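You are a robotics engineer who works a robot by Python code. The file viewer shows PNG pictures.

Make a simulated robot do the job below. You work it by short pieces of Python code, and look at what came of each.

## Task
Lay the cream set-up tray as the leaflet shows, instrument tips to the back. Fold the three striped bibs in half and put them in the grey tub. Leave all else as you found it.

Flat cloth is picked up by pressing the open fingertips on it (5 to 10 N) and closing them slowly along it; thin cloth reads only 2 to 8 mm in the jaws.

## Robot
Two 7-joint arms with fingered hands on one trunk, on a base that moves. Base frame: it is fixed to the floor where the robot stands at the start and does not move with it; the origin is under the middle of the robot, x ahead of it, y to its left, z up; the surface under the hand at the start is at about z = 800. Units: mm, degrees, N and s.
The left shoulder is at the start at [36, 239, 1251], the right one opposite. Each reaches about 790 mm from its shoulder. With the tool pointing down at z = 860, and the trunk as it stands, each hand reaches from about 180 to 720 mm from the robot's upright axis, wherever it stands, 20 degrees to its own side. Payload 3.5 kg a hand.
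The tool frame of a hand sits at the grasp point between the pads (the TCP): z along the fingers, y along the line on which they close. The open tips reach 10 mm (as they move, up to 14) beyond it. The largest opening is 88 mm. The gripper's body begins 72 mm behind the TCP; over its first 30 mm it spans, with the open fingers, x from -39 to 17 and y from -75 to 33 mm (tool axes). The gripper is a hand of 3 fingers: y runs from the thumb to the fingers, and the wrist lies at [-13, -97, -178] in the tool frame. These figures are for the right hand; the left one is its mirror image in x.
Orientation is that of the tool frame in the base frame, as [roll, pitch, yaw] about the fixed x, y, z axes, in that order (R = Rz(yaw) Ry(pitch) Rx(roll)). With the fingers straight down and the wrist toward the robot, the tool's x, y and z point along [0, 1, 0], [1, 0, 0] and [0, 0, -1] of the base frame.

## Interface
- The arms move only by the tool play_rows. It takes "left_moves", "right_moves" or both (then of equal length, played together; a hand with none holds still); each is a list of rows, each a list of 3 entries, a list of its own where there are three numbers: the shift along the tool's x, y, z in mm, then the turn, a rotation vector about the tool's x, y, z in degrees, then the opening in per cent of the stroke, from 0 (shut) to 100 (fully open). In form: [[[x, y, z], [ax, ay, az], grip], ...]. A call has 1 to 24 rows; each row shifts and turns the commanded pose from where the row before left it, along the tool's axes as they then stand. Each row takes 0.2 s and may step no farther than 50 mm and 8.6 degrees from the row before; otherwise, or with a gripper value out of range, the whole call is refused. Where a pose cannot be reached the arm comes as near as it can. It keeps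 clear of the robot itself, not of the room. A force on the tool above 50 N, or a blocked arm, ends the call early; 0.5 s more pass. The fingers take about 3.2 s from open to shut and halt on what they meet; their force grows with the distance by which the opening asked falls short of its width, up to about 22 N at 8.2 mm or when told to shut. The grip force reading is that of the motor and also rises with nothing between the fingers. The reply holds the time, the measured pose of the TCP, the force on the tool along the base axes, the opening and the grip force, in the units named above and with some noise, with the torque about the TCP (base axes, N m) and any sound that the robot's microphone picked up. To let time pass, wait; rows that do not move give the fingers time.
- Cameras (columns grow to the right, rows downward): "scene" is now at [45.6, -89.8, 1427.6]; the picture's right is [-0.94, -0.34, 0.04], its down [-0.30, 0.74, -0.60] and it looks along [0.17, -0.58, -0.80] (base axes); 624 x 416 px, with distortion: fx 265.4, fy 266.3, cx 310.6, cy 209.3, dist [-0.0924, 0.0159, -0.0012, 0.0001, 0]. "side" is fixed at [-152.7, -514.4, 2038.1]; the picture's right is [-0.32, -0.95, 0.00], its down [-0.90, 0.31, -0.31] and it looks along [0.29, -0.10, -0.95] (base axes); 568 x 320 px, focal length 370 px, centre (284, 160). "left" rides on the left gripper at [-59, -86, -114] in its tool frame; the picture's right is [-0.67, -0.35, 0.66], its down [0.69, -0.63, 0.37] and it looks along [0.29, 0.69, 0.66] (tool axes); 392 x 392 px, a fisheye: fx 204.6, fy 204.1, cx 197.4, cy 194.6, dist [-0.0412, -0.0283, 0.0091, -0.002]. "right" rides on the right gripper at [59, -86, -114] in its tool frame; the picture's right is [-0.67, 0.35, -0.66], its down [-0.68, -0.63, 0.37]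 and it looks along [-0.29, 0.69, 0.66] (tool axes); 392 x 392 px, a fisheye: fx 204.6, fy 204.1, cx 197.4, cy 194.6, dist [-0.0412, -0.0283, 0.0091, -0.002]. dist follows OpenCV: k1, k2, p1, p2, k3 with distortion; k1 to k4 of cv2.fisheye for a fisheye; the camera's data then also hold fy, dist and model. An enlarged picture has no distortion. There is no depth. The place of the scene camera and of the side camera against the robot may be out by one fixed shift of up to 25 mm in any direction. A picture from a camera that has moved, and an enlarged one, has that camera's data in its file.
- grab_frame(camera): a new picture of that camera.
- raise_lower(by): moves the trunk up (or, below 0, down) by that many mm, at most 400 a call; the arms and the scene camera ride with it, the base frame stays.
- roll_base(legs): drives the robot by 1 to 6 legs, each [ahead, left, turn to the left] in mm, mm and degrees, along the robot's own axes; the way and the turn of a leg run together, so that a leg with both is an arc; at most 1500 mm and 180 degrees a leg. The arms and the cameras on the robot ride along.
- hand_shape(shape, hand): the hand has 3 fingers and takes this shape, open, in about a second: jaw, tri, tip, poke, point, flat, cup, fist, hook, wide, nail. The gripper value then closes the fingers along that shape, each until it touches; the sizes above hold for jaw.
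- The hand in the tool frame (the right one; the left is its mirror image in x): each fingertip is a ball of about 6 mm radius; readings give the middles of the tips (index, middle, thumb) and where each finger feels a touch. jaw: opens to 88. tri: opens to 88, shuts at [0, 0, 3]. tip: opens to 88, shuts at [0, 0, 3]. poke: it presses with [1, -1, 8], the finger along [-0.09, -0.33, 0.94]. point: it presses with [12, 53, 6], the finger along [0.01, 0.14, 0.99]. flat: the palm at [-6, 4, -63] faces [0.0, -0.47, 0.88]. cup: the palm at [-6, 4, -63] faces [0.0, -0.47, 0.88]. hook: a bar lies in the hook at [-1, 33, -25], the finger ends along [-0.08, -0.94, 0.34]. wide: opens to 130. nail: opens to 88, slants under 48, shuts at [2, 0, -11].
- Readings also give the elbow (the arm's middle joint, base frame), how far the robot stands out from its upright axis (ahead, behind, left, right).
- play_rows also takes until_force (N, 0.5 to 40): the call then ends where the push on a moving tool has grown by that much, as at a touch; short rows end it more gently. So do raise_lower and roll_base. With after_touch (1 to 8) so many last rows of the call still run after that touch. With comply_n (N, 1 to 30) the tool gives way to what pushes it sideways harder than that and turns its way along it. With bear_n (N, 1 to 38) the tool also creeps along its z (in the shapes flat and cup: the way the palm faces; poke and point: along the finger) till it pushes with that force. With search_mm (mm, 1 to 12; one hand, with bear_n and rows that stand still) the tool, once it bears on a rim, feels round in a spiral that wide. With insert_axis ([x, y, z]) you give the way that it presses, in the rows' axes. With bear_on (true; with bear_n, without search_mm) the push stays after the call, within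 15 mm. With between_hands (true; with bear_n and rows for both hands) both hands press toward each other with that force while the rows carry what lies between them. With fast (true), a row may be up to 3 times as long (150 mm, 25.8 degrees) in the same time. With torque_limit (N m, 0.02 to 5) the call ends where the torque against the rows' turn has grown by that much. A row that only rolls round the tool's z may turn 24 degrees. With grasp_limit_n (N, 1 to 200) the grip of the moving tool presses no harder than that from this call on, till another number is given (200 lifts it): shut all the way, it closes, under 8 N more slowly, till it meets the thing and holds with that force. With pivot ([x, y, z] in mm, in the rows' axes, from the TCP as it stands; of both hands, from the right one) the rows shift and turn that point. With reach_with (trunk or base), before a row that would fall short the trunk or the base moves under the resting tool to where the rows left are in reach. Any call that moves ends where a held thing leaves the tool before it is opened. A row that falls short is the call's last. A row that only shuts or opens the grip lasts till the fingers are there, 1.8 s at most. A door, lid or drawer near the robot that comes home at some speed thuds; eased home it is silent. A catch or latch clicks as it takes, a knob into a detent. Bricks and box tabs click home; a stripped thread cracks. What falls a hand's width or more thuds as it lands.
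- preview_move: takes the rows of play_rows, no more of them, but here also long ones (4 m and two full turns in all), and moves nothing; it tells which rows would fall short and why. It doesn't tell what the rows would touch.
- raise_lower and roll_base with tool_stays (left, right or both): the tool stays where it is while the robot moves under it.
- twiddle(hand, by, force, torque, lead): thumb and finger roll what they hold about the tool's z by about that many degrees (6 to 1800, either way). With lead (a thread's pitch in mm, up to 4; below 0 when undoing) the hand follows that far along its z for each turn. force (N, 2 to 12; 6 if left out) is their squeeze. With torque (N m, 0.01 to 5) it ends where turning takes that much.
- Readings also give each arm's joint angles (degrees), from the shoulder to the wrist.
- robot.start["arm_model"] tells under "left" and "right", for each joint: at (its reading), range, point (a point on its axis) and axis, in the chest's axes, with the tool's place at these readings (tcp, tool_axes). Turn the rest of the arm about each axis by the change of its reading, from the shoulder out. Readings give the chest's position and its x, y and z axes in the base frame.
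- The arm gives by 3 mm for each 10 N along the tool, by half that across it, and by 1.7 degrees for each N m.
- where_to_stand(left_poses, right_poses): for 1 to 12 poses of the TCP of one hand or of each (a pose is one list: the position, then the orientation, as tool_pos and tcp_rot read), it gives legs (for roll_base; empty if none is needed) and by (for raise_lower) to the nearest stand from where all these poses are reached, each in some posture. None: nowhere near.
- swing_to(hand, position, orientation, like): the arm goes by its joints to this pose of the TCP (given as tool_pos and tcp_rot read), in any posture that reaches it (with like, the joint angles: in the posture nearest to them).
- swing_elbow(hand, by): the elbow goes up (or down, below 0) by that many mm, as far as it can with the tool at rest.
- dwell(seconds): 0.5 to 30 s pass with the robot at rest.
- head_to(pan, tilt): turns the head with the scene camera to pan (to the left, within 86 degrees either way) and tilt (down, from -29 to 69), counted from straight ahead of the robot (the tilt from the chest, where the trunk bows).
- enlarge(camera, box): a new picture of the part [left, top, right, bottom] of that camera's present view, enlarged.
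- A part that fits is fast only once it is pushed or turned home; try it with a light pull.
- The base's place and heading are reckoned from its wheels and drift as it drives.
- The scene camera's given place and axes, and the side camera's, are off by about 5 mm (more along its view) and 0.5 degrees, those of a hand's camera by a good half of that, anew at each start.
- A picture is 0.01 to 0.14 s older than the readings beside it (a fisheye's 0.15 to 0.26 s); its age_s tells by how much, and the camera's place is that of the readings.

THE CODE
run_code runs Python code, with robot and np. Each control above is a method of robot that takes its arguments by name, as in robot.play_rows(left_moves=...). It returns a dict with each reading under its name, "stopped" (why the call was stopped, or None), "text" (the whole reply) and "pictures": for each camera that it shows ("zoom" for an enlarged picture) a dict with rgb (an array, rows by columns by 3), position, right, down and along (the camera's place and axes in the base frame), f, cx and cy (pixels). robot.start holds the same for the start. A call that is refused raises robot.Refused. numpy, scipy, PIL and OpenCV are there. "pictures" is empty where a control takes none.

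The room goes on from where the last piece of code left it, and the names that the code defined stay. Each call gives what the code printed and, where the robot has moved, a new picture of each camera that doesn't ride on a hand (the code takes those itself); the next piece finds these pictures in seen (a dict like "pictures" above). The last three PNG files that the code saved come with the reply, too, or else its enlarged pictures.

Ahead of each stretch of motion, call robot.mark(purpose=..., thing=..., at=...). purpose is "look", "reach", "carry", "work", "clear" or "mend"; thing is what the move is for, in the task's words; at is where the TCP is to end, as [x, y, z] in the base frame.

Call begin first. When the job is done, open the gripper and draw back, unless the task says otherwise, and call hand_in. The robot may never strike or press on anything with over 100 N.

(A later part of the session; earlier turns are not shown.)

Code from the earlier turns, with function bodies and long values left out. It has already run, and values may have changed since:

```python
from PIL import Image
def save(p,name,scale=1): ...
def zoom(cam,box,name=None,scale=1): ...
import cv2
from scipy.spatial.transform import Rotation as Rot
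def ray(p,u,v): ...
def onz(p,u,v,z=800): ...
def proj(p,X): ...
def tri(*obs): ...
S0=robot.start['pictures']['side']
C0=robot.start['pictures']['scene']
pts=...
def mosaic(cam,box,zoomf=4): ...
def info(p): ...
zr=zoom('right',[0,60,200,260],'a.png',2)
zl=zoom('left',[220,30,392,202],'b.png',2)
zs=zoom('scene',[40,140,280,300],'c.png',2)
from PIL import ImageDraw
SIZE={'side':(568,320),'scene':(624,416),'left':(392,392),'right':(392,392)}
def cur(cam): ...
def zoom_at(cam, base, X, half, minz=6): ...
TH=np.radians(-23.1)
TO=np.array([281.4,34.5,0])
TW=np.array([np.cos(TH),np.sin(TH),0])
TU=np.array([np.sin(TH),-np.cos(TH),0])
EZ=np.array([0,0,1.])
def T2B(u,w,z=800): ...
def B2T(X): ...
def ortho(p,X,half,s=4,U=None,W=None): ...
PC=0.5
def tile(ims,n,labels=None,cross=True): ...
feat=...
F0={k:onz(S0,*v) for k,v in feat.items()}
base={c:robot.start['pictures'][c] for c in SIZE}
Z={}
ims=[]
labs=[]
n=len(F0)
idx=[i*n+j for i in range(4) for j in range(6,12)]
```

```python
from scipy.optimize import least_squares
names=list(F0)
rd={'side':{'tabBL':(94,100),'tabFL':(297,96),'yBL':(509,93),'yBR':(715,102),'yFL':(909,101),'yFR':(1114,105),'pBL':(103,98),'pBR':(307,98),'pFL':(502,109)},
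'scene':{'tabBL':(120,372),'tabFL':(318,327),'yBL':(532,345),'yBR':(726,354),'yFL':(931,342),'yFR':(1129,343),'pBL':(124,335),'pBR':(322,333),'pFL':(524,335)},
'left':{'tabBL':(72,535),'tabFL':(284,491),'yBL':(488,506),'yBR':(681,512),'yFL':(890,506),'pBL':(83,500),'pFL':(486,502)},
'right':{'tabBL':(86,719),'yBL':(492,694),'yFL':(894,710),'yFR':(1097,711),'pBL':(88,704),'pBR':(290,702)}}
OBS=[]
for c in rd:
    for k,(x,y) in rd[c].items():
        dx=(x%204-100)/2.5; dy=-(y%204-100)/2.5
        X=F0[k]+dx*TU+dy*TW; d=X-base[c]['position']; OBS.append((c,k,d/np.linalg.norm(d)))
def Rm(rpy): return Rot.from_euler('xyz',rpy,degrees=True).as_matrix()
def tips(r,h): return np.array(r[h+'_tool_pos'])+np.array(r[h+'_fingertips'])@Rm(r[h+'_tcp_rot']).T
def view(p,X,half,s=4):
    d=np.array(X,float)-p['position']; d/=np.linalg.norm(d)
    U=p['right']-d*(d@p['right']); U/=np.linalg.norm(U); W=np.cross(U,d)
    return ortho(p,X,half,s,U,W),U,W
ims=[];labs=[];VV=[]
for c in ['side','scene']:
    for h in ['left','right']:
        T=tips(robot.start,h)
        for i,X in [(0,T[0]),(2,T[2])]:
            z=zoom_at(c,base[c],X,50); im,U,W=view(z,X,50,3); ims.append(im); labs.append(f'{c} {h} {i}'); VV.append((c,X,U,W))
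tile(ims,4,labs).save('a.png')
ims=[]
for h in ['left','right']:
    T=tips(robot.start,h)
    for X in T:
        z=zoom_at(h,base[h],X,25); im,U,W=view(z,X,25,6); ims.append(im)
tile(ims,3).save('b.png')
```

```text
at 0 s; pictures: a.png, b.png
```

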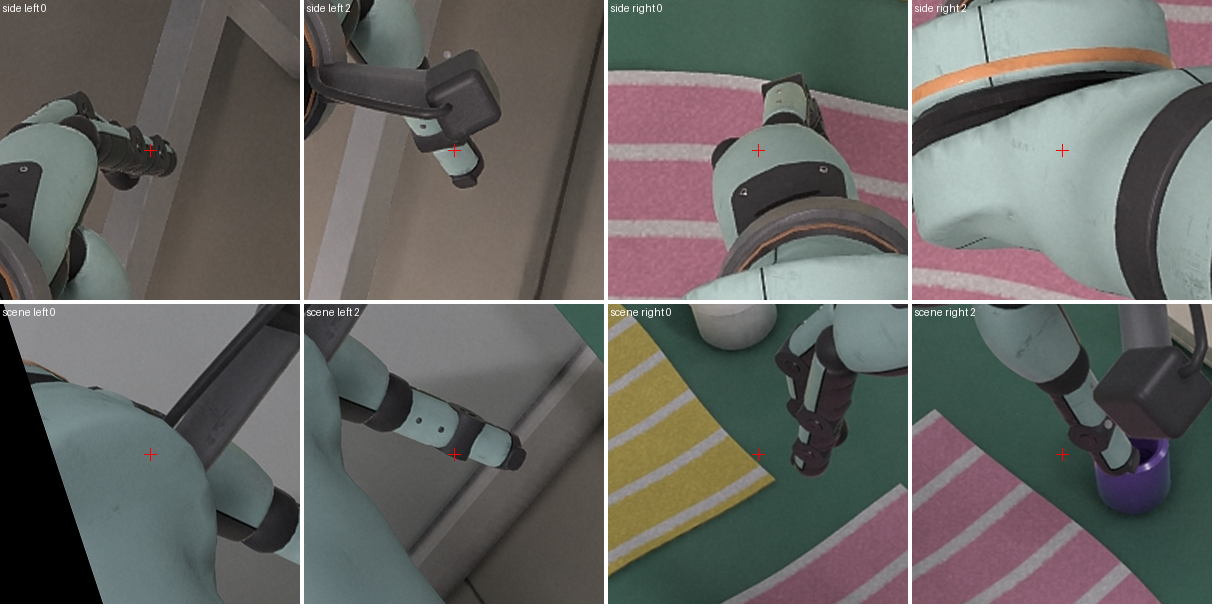

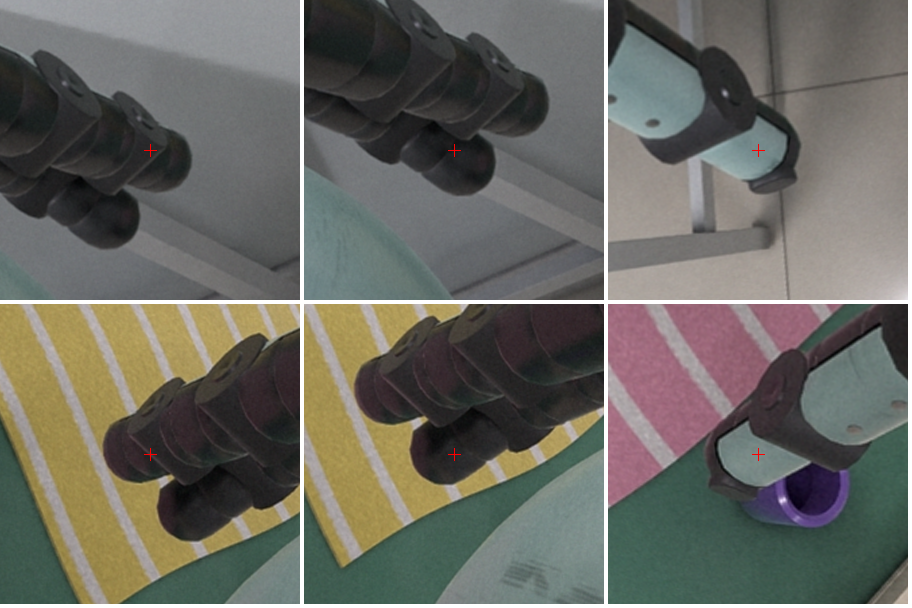

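```python
tipobs={0:(160,160),1:(156,170),5:(201,144),6:(202,154),7:(206,151)}
TOBS=[]
for i,(x,y) in tipobs.items():
    c,X,U,W=VV[i]; Y=X+U*(x-150)/3-W*(y-150)/3; d=Y-base[c]['position']; TOBS.append((c,X,d/np.linalg.norm(d)))
cams=['side','scene','left','right']; fn=sorted({k for _,k,_ in OBS})
def unpack(x):
    C={c:(x[6*i:6*i+3],x[6*i+3:6*i+6]) for i,c in enumerate(cams)}
    z=x[24]; P={k:np.array([x[25+2*i],x[26+2*i],z+(0 if k.startswith('tab') else 2)]) for i,k in enumerate(fn)}
    return C,z,P
def res(x):
    C,z,P=unpack(x); r=[]
    for c,k,d in OBS:
        o=base[c]['position']+C[c][0]; dd=Rot.from_rotvec(np.radians(C[c][1])).apply(d); v=P[k]-o
        r+=list((v-dd*(v@dd))/(1.2 if k=='tabFL' else 0.6))
    for c,X,d in TOBS:
        o=base[c]['position']+C[c][0]; dd=Rot.from_rotvec(np.radians(C[c][1])).apply(d); v=X-o
        r+=list((v-dd*(v@dd))/2.0)
    for c in cams:
        sp,sr=(14,.4) if c in('side','scene') else (2,.25)
        r+=list(C[c][0]/sp)+list(C[c][1]/sr)
    r.append((z-800)/10)
    return np.array(r)
x0=np.r_[np.zeros(24),800,np.concatenate([F0[k][:2] for k in fn])]
s=least_squares(res,x0); C,zt,P=unpack(s.x)
np.set_printoptions(precision=2)
cov=np.linalg.inv(s.jac.T@s.jac)
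print(C,zt,np.sqrt(cov[24,24]),s.cost)
for k in P: print(k,P[k],B2T(P[k]))
print(np.sqrt(np.diag(cov))[:24])
```

```text
{'side': (array([10.01,  0.02, -2.62]), array([0.16, 0.12, 0.08])), 'scene': (array([12.37,  9.72,  0.65]), array([-0.13, -0.5 , -0.05])), 'left': (array([-0.8, -0. ,  1.6]), array([-0.03, -0.17, -0.3 ])), 'right': (array([ 1.11, -1.73, -0.7 ]), array([0.1 , 0.06, 0.08]))} 796.5733123730917 2.441529343833419 10.555842750784375
pBL [ 481.48 -223.56  798.57] [158.87 285.28 798.57]
pBR [ 364.53 -489.42  798.57] [449.3  282.02 798.57]
pFL [ 250.49 -115.59  798.57] [150.18  30.46 798.57]
tabBL [ 968.38 -250.78  796.57] [ -7.12 743.83 796.57]
tabFL [290.91  41.52 796.57] [-10.19   6.   796.57]
yBL [ 765.7  -312.72  798.57] [129.37 581.7  798.57]
yBR [ 647.57 -577.97  798.57] [419.7  577.11 798.57]
yFL [ 533.82 -204.98  798.57] [121.24 326.14 798.57]
yFR [ 417.   -470.53  798.57] [411.33 322.87 798.57]
[5.25 5.36 5.56 0.22 0.22 0.15 1.95 2.16 2.33 0.18 0.16 0.14 1.25 1.14 1.38 0.13 0.13 0.14 1.14 1.44 1.42 0.17 0.1  0.14]
at 0 s; pictures: none, as the robot has not moved
```

```python
def axes(p): return np.stack([p['right'],p['down'],p['along']],1)
CAL={}
for c in cams:
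    A=axes(base[c]); CAL[c]=dict(dp=C[c][0].copy(),dpl=A.T@C[c][0],rl=A.T@np.radians(C[c][1]))
def fix(p,c):
    q=dict(p); A=axes(p); u,_,vt=np.linalg.svd(A); A=u@vt
    q['position']=np.array(p['position'])+(CAL[c]['dp'] if c in('side','scene') else A@CAL[c]['dpl'])
    A=A@Rot.from_rotvec(CAL[c]['rl']).as_matrix()
    q['right'],q['down'],q['along']=A[:,0],A[:,1],A[:,2]
    return q
ZT=797.
Sf=fix(S0,'side')
# table frame from the side camera
zz={k:fix(zoom_at('side',S0,onz(S0,*pts[k]),40),'side') for k in ['tabBL','tabBR','tabFR','tabFL']}
cen={k:onz(Sf,*pts[k],ZT) for k in zz}
tile([ortho(zz[k],cen[k],30,5) for k in zz],4,list(zz)).save('a.png')
print(cen)
obj={'bowl':(48,367),'orange':(85,272),'pot':(78,680),'lid':(345,615),'cup':(510,600),'jar':(450,410),'purple':(475,188)}
OZ={};ims=[];labs=[]
for c in cams:
    for k,(u,w) in obj.items():
        X=T2B(u,w,ZT+(40 if k=='cup' else 20)); half=65 if k in('bowl','cup') else 45
        uv=proj(base[c],X)[0]; W_,H_=SIZE[c]
        if not(0<uv[0]<W_ and 0<uv[1]<H_) or (X-base[c]['position'])@base[c]['along']<50:
            ims.append(np.zeros((260,260,3),np.uint8)); labs.append(c+' '+k); continue
        OZ[c,k]=fix(zoom_at(c,base[c],X,half),c); ims.append(view(OZ[c,k],X,half,130/half)[0]); labs.append(c+' '+k)
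tile(ims,7,labs,False).save('b.png')
```

```text
{'tabBL': array([ 967.25, -253.27,  797.  ]), 'tabBR': array([  381.84, -1636.01,   797.  ]), 'tabFR': array([ -300.41, -1339.82,   797.  ]), 'tabFL': array([288.48,  38.98, 797.  ])}
at 0 s; pictures: a.png, b.png
```

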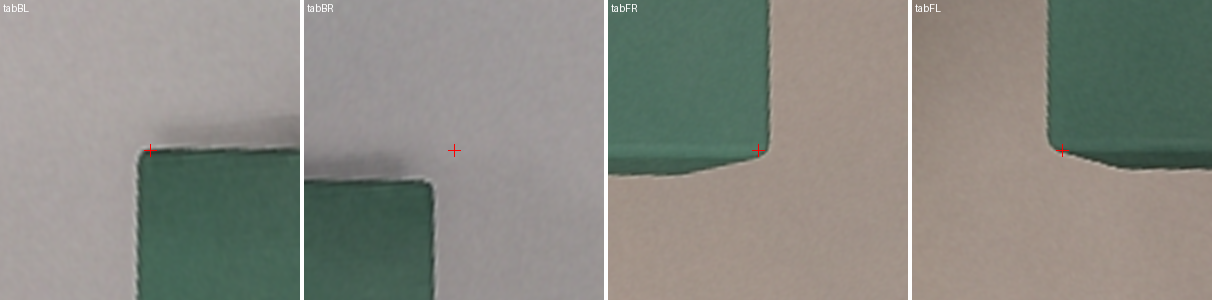

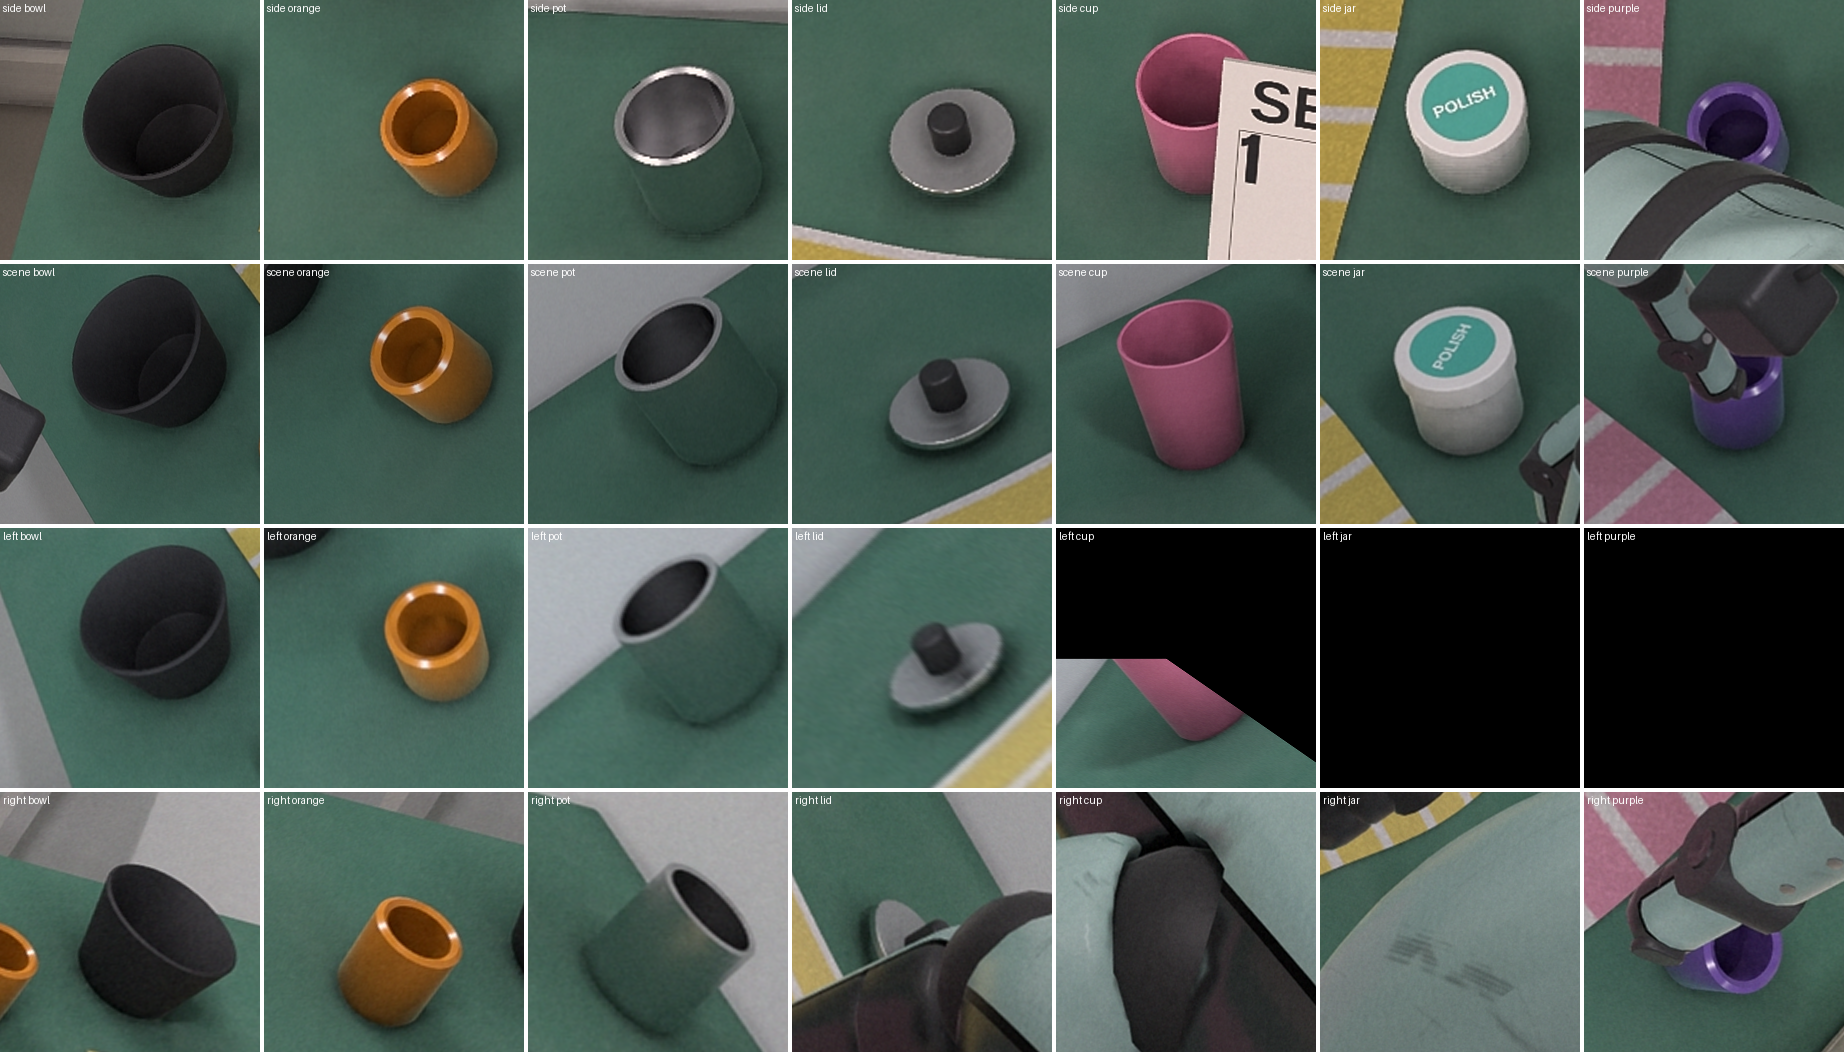

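```python
cn={'tabBL':cen['tabBL']-2.4*TU+.3*TW,'tabBR':cen['tabBR']-4*TU-6*TW,'tabFR':cen['tabFR']+2.4*TU-1*TW,'tabFL':cen['tabFL']-3*TU-.5*TW}
e=(cn['tabBR']-cn['tabBL'])+(cn['tabFR']-cn['tabFL']); e2=(cn['tabBL']-cn['tabFL'])+(cn['tabBR']-cn['tabFR'])
print(np.degrees(np.arctan2(e[1],e[0]))+90,np.degrees(np.arctan2(e2[1],e2[0])),np.linalg.norm(e)/2,np.linalg.norm(e2)/2)
oldobj={k:T2B(u,w,ZT) for k,(u,w) in obj.items()}
TH=np.arctan2(e[1],e[0])+np.pi/2
TW=np.array([np.cos(TH),np.sin(TH),0]); TU=np.array([np.sin(TH),-np.cos(TH),0]); TO=cn['tabFL']*[1,1,0]
for k in cn: print(k,B2T(cn[k]))
from scipy.ndimage import map_coordinates, gaussian_filter
def circ(c,r,n=72):
    a=np.arange(n)*2*np.pi/n
    return np.array(c,float)+r*np.stack([np.cos(a),np.sin(a),0*a],1), np.stack([np.cos(a),np.sin(a),0*a],1)
def samp(p,uv):
    if '_g' not in p: p['_g']=gaussian_filter(np.sqrt(np.asarray(p['rgb']).astype(float)),(1,1,0))
    return np.stack([map_coordinates(p['_g'][...,k],[uv[...,1]-PC,uv[...,0]-PC],order=1,mode='nearest') for k in range(3)],-1)
def edgefit(model,x0,views,rng=(3,2,1.2,.8),free=None,prior=None):
    # model(x,p)-> (points Nx3, tangents Nx3); edges are sought across the projected curve
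    x=np.array(x0,float); free=list(range(len(x))) if free is None else free
    for R in rng:
        data=[]
        for p in views:
            Pn,Tn,ok=model(x,p); uv=proj(p,Pn); t=proj(p,Pn+Tn*.1)-uv; t/=np.linalg.norm(t,axis=1)[:,None]+1e-12; n=np.stack([-t[:,1],t[:,0]],1)
            d=Pn-p['position']; nn=np.cross(d,Tn); nn/=np.linalg.norm(nn,axis=1)[:,None]+1e-12
            sc=np.abs(((proj(p,Pn+nn*.1)-uv)*n).sum(1))/.1
            s_=np.linspace(-R,R,41); q=uv[:,None]+n[:,None]*(s_[None,:]*sc[:,None])[...,None]
            g=np.linalg.norm(samp(p,q+n[:,None]*.7)-samp(p,q-n[:,None]*.7),axis=-1)
            j=(g*np.exp(-.5*(s_/R/1.2)**2)).argmax(1); gm=g[np.arange(len(j)),j]
            H_,W_=p['rgb'].shape[:2]
            ok=ok&(j>0)&(j<40)&(gm>.15)&(uv[:,0]>2)&(uv[:,0]<W_-2)&(uv[:,1]>2)&(uv[:,1]<H_-2)
            data.append((p,q[np.arange(len(j)),j],n,sc,ok))
        def f(y):
            xx=x.copy(); xx[free]=y; r=[]
            for p,q,n,sc,ok in data:
                Pn,_,_=model(xx,p); r.append((((proj(p,Pn)-q)*n).sum(1)/sc)[ok])
            if prior is not None: r.append((xx-np.array(x0))/np.array(prior)*.3)
            return np.concatenate(r)
        s=least_squares(f,x[free],loss='soft_l1',f_scale=.25); x[free]=s.x
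    return x,float(np.median(np.abs(s.fun)))
def cone(x,p):
    # x: cx,cy,z0,h,r_bottom,r_top
    Pt,Nt=circ([x[0],x[1],x[2]+x[3]],x[5]); Pb,Nb=circ([x[0],x[1],x[2]],x[4])
    k=(x[5]-x[4])/x[3]
    d=p['position']-Pb; okb=((Nb-k*EZ)*d).sum(1)/np.linalg.norm(d,axis=1)>.05
    d=p['position']-Pt; okt=((Nt-k*EZ)*d).sum(1)/np.linalg.norm(d,axis=1)<.0
    Tn=np.cross(EZ,Nt)
    return np.r_[Pt,Pb],np.r_[Tn,Tn],np.r_[okt|True,okb]
def overlay(p,X,half,Pn,px=260,col=(255,0,0)):
    im,U,W=view(p,X,half,px/2/half); im=im.copy()
    n=np.array(X,float)-p['position']; D=np.linalg.norm(n); n/=D
    d=np.atleast_2d(Pn)-p['position']; Y=p['position']+d*(D/(d@n))[:,None]-X
    for a,b in zip(Y@U,Y@W): cv2.circle(im,(int(round((a+half)*px/2/half-.5)),int(round((half-b)*px/2/half-.5))),1,col,-1)
    return im
# first guesses: rim centres read in the tiles (tile pixel), triangulated
def tilepix(c,k,x,y):
    half=65 if k in('bowl','cup') else 45; X=oldobj[k]+EZ*(40 if k=='cup' else 20); p=OZ[c,k]
    _,U,W=view(p,X,1,1); Y=X+U*((x%264)-130)*half/130-W*((y%264)-130)*half/130
    return (p,*proj(p,Y)[0])
rim={'bowl':[('side',155,112),('scene',136,345),('left',153,610),('right',171,919)],'orange':[('side',425,121),('scene',412,350),('left',432,625),('right',420,933)],
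'pot':[('side',674,116),('scene',668,344),('left',665,598),('right',709,911)],'lid':[('side',952,140),('scene',949,402),('left',946,665)],'cup':[('side',1193,81),('scene',1175,334)],
'jar':[('side',1465,102),('scene',1453,349)],'purple':[('side',1734,125),('right',1742,958)]}
G={}
for k in rim:
    G[k],e_=tri(*[tilepix(c,k,x,y) for c,x,y in rim[k]]); print(k,G[k],B2T(G[k]),e_)
```

```text
-23.166707853336163 -23.157497211220313 1502.32103823078 739.2829019256692
tabBL [  2.25 739.81 797.  ]
tabBR [1502.2   739.28  797.  ]
tabFR [1504.69    0.53  797.  ]
tabFL [  0.   0. 797.]
bowl [ 590.84 -173.99  841.12] [ 79.85 362.26 841.12] [0.8, 0.6, 0.6, 0.5]
orange [ 491.61 -165.22  828.55] [110.82 267.58 828.55] [0.2, 0.2, 0.3, 0.1]
pot [ 862.62 -313.91  838.22] [101.56 667.18 838.22] [0.0, 0.2, 0.2, 0.2]
lid [ 711.85 -533.38  805.47] [362.65 614.91 805.47] [0.4, 0.3, 0.1]
cup [ 639.35 -677.71  867.52] [523.86 605.03 867.52] [0.6, 0.6]
jar [ 482.53 -547.81  832.04] [466.13 409.75 832.04] [0.4, 0.4]
purple [ 260.1  -483.57  832.19] [494.58 179.98 832.19] [2.1, 2.1]
at 0 s; pictures: none, as the robot has not moved
```

```python
dims={'bowl':(44,27,37),'orange':(31,15.5,15.5),'pot':(41,21,21),'cup':(71,22,29),'jar':(35,20,21),'purple':(31,16,16)}
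M={};ims=[]
for k,(h,rb,rt) in dims.items():
    vs=[OZ[c,k] for c,_,_ in rim[k]]
    if k=='purple': vs.append(OZ['scene',k])
    x,e_=edgefit(cone,[G[k][0],G[k][1],ZT,h,rb,rt],vs,rng=(2,1.2,.8),free=[0,1,3,4,5]); M[k]=x
    print(k,x,B2T(x[:3]),round(e_,2))
    for p in vs[:3]:
        Pn,_,ok=cone(x,p); ims.append(overlay(p,x[:3]+EZ*x[3]/2,55 if k in('bowl','cup') else 35,Pn[ok],280))
tile(ims,6,None,False).save('a.png')
# tray, leaflet, rack
zt1=fix(zoom('side',[250,140,375,222]),'side')
Image.fromarray(ortho(zt1,T2B(755,140,ZT+14),(200,120),3.5)).save('b.png')
zr1=fix(zoom('side',[268,22,362,75]),'side')
Image.fromarray(ortho(zr1,T2B(740,650,ZT+25),(120,90),5)).save('c.png')
```

```text
bowl [ 591.59 -174.1   797.     44.64   25.54   37.07] [ 79.65 362.99 797.  ] 0.11
orange [ 491.37 -165.06  797.     31.78   14.95   16.15] [110.77 267.3  797.  ] 0.1
pot [ 862.95 -313.99  797.     40.75   22.45   20.74] [101.5  667.51 797.  ] 0.18
cup [ 640.18 -678.96  797.     70.71   22.58   28.16] [524.69 606.29 797.  ] 0.14
jar [ 482.22 -547.77  797.     35.32   17.77   20.53] [466.21 409.45 797.  ] 0.09
purple [ 261.03 -484.55  797.     29.76   16.17   14.58] [495.11 181.22 797.  ] 0.25
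at 0 s; pictures: a.png, b.png, c.png
```

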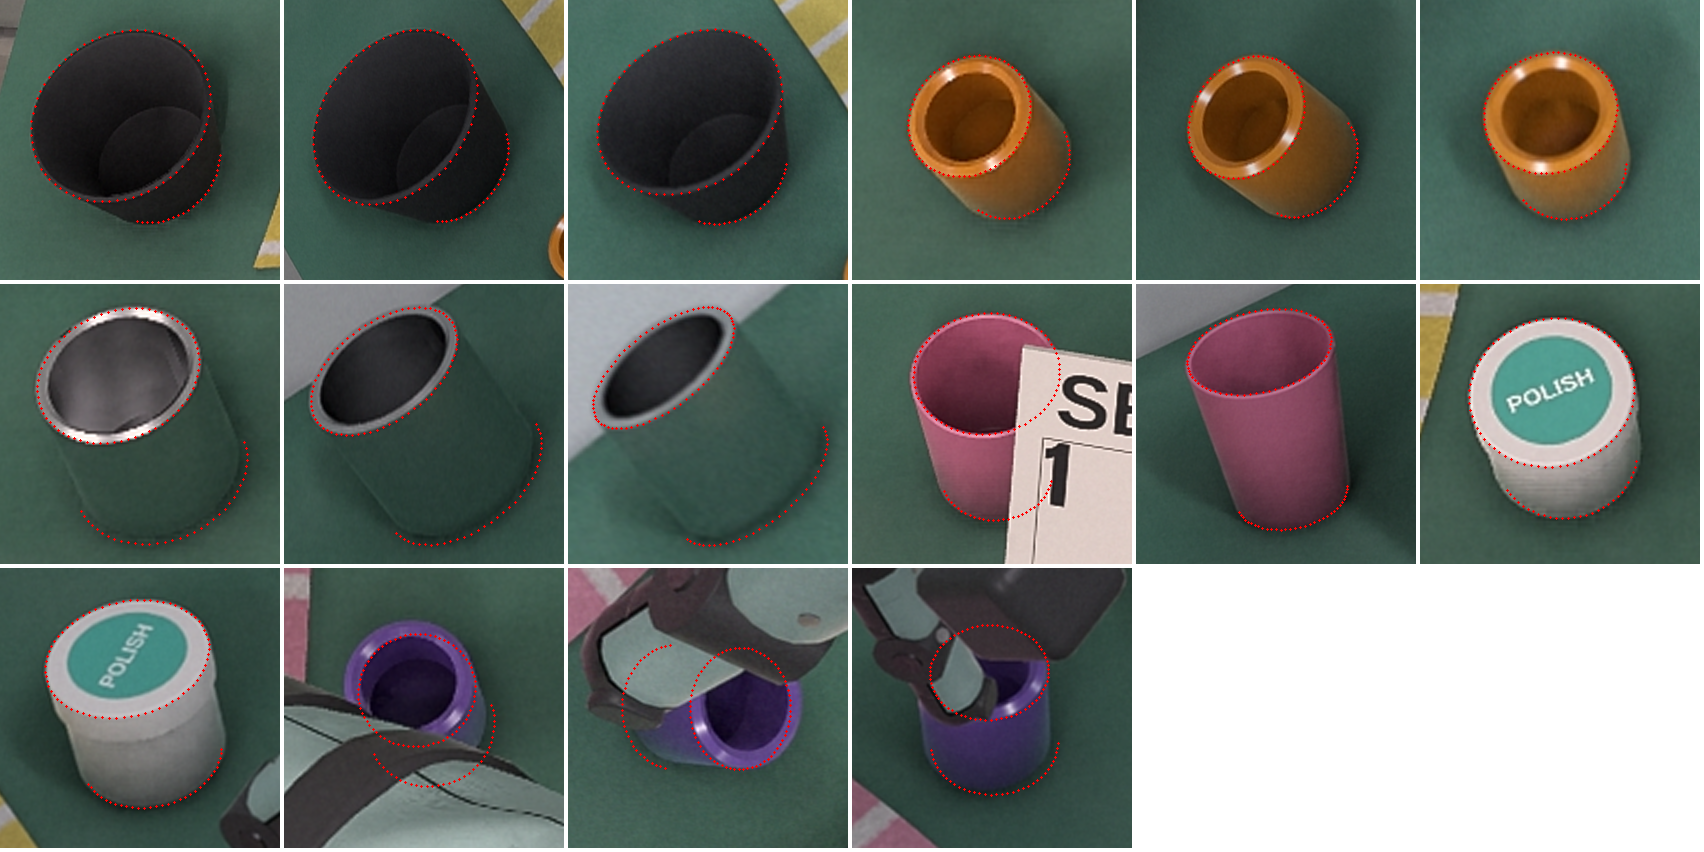

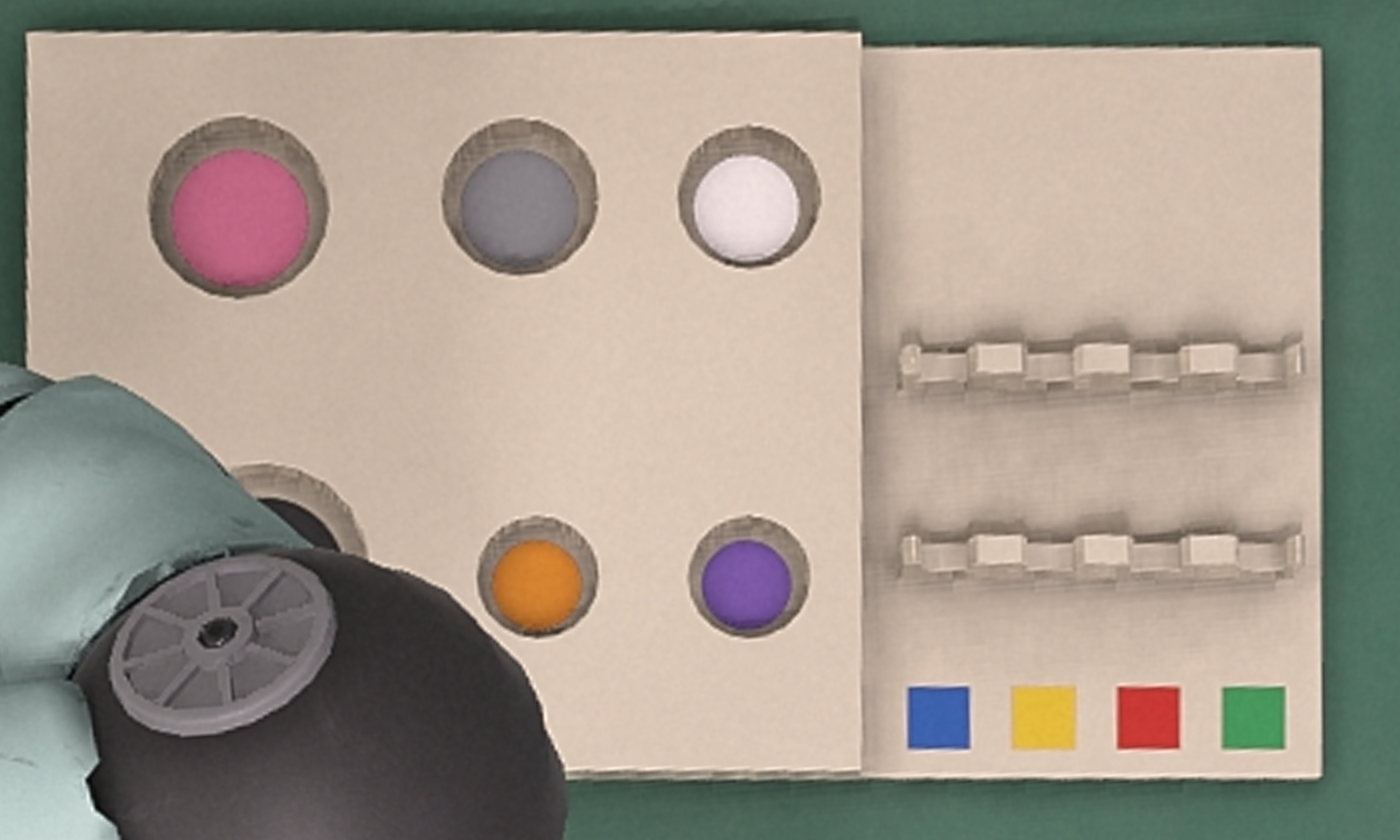

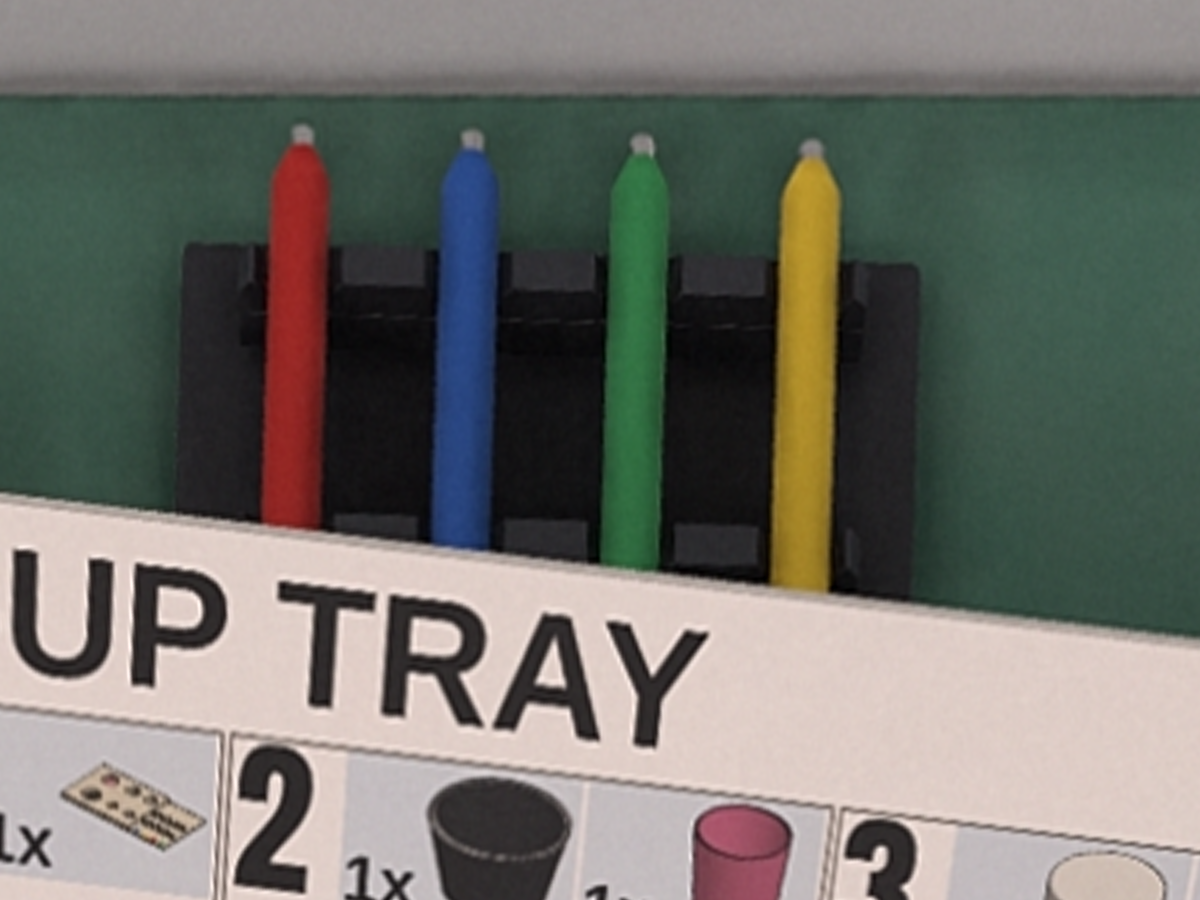

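```python
Cf=fix(C0,'scene')
za=fix(zoom('scene',[215,40,355,170]),'scene'); zb=fix(zoom('side',[250,30,410,150]),'side')
LTL,e1=tri((za,235/2,284/2),(zb,103,45)); LTR,e2=tri((za,928/2,59/2),(zb,470,107.5))
print('TL',B2T(LTL),e1,'TR',B2T(LTR),e2)
LFL=onz(zb,90.5,255,ZT+3); LFR=onz(zb,400,312,ZT+3); print(B2T(LFL),B2T(LFR),np.linalg.norm(LTL-LFL),np.linalg.norm(LTR-LTL))
print('foot corner',B2T(onz(za,308/2,700/2,ZT+3)),'rack corner',B2T(onz(za,254/2,510/2,ZT+4)),B2T(onz(za,345/2,577/2,ZT+2)))
print('red butt',tri((za,272/2,466/2),(zr1,*proj(zr1,T2B(740-120+302/5,650+90-132/5,ZT+25))[0])))
print(B2T(tri((za,272/2,466/2),(zr1,*proj(zr1,T2B(740-120+302/5,650+90-132/5,ZT+25))[0]))[0]))
def Rdown(yawT,tilt=0,lean=0):
    # tool z down; tool y points along table bearing yawT (0 = to the back, +90 = to the left)
    a=TH+np.radians(yawT); y=np.array([np.cos(a),np.sin(a),0]); z=-EZ; x=np.cross(y,z)
    R=np.stack([x,y,z],1)
    return R@Rot.from_euler('x',tilt,degrees=True).as_matrix()@Rot.from_euler('y',lean,degrees=True).as_matrix()
def rpy(R): return Rot.from_matrix(R).as_euler('xyz',degrees=True)
def pose(X,R): return [float(v) for v in np.r_[X,rpy(R)]]
for h in ['left','right']:
    for yaw in (-90,90,0):
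        r=robot.where_to_stand(**{h+'_poses':[pose(T2B(u,655,825),Rdown(yaw)) for u in (679,781)]})
        print(h,yaw,{k:v for k,v in r.items() if k not in('pictures',)})
```

```text
TL [ 561.69  486.02 1063.08] [0.1, 0.1] TR [ 979.57  433.84 1064.29] [1.2, 1.2]
[543.42 335.22 800.  ] [961.84 284.71 800.  ] 303.77863437605055 421.1265248454772
foot corner [566.99 526.33 800.  ] rack corner [655.91 702.08 801.  ] [655.52 606.51 799.  ]
red butt (array([ 678.79, -866.16,  816.71]), [2.1, 2.1])
[681.6  715.42 816.71]
left -90 {'stopped': None, 'text': 'legs: None\nby: None', 'legs': None, 'by': None}
left 90 {'stopped': None, 'text': 'legs: [[-150.0, -600.0, 0.0], [0.0, 0.0, -90.0]]\nby: -200.0', 'legs': [[-150.0, -600.0, 0.0], [0.0, 0.0, -90.0]], 'by': -200.0}
left 0 {'stopped': None, 'text': 'legs: [[-150.0, -675.0, 0.0], [0.0, 0.0, -60.0]]\nby: -200.0', 'legs': [[-150.0, -675.0, 0.0], [0.0, 0.0, -60.0]], 'by': -200.0}
right -90 {'stopped': None, 'text': 'legs: [[-75.0, -450.0, 0.0], [0.0, 0.0, 30.0]]\nby: -200.0', 'legs': [[-75.0, -450.0, 0.0], [0.0, 0.0, 30.0]], 'by': -200.0}
right 90 {'stopped': None, 'text': 'legs: None\nby: None', 'legs': None, 'by': None}
right 0 {'stopped': None, 'text': 'legs: [[-75.0, -525.0, 0.0], [0.0, 0.0, 15.0]]\nby: -200.0', 'legs': [[-75.0, -525.0, 0.0], [0.0, 0.0, 15.0]], 'by': -200.0}
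at 0 s; pictures: scene, side, 101_zoom.png, 102_zoom.png
```

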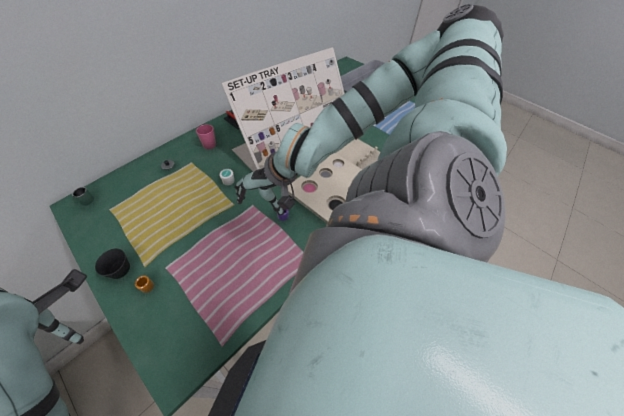

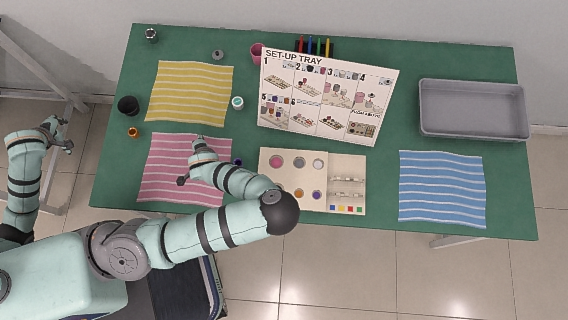

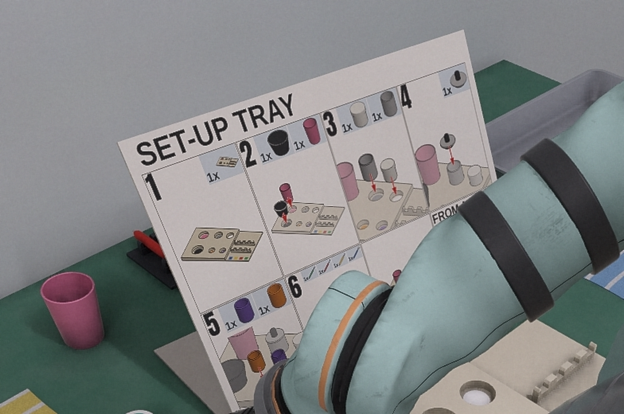

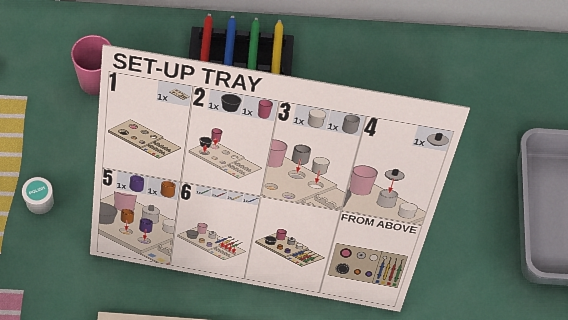

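```python
zoom('side',[0,170,266,320],'a.png',2)
zoom('side',[380,190,568,296],'b.png',2)
zoom('scene',[0,216,300,416],'c.png',2)
print(robot.start['text'])
r=robot.preview_move(right_moves=[[[0,400,0],[0,0,0],100]]); print(r['text'])
r=robot.preview_move(right_moves=[[[0,550,0],[0,0,0],100]]); print(r['text'])
r=robot.preview_move(right_moves=[[[0,650,0],[0,0,0],100]]); print(r['text']); print({k:v for k,v in r.items() if k not in('pictures','text')})
```

```text
clock: 0.0
left_tool_pos: [442.3, -28.2, 1010.4]
left_tcp_rot: [-179.9, -0.1, 90.0]
left_force: [0.0, 0.0, 0.0]
left_wrist_torque: [0.0, 0.0, 0.0]
left_finger_gap: 87.7
left_grip_force: 0.0
left_shape: jaw
left_fingertips: [[-5.1, 49.2, 1.8], [8.8, 50.5, 3.1], [0.1, -49.4, 1.2]]
left_joint angles: [35.5, -10.1, -29.9, 104.9, 35.5, -135.9, 85.9]
left_elbow: [197.0, 154.0, 1009.0]
right_tool_pos: [272.2, -393.1, 954.7]
right_tcp_rot: [-179.8, 0.0, 90.1]
right_force: [0.0, 0.0, 0.0]
right_wrist_torque: [0.0, 0.0, 0.0]
right_finger_gap: 87.7
right_grip_force: 0.0
right_shape: jaw
right_fingertips: [[4.5, 49.5, 1.8], [-9.2, 49.7, 2.7], [0.0, -50.0, 0.6]]
right_joint angles: [-58.0, 94.8, 21.2, 137.8, 36.9, -41.2, 81.1]
right_elbow: [-22.0, -536.0, 1297.0]
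trunk travel left (down, up): [-324.0, 131.0]
robot x, y, heading: [-2.6, -1.1, -0.1]
stands out: [510.0, 230.0, 310.0, 600.0]
chest position: [-14.5, -2.4, 1248.4]
chest axes: [[0.9988, 0.0001, -0.0481], [0.0, 1.0, 0.0019], [0.0481, -0.0019, 0.9988]]
head pan, tilt: [-70.2, 52.1]
every row is in reach
right fingertips at the last pose, as now bent (base frame): [[720.0, -387.0, 953.0], [721.0, -401.0, 952.0], [621.0, -392.0, 955.0]]
right hand would fall short: row 1 (row 1: the arm is stretched; short by 130.0 mm and 0.0 degrees; no clear posture reaches the last pose from here; it does with the base 100.0 mm ahead and 0.0 to the left and the trunk moved by -300.0; with reach_with the robot looks for a place from which the rows are in reach)
right fingertips at the last pose, as now bent (base frame): [[870.0, -386.0, 953.0], [871.0, -400.0, 952.0], [771.0, -392.0, 954.0]]
right hand would fall short: row 1 (row 1: the arm is stretched; short by 230.0 mm and 0.0 degrees; no clear posture reaches the last pose from here; it does with the base 200.0 mm ahead and 0.0 to the left and the trunk moved by -300.0; with reach_with the robot looks for a place from which the rows are in reach)
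right fingertips at the last pose, as now bent (base frame): [[970.0, -386.0, 953.0], [971.0, -400.0, 952.0], [871.0, -391.0, 954.0]]
{'stopped': None, 'right hand would fall short': 'row 1 (row 1: the arm is stretched; short by 230.0 mm and 0.0 degrees; no clear posture reaches the last pose from here; it does with the base 200.0 mm ahead and 0.0 to the left and the trunk moved by -300.0; with reach_with the robot looks for a place from which the rows are in reach)', 'right fingertips at the last pose, as now bent (base frame)': [[970.0, -386.0, 953.0], [971.0, -400.0, 952.0], [871.0, -391.0, 954.0]]}
at 0 s; pictures: scene, side, a.png, b.png, c.png
```

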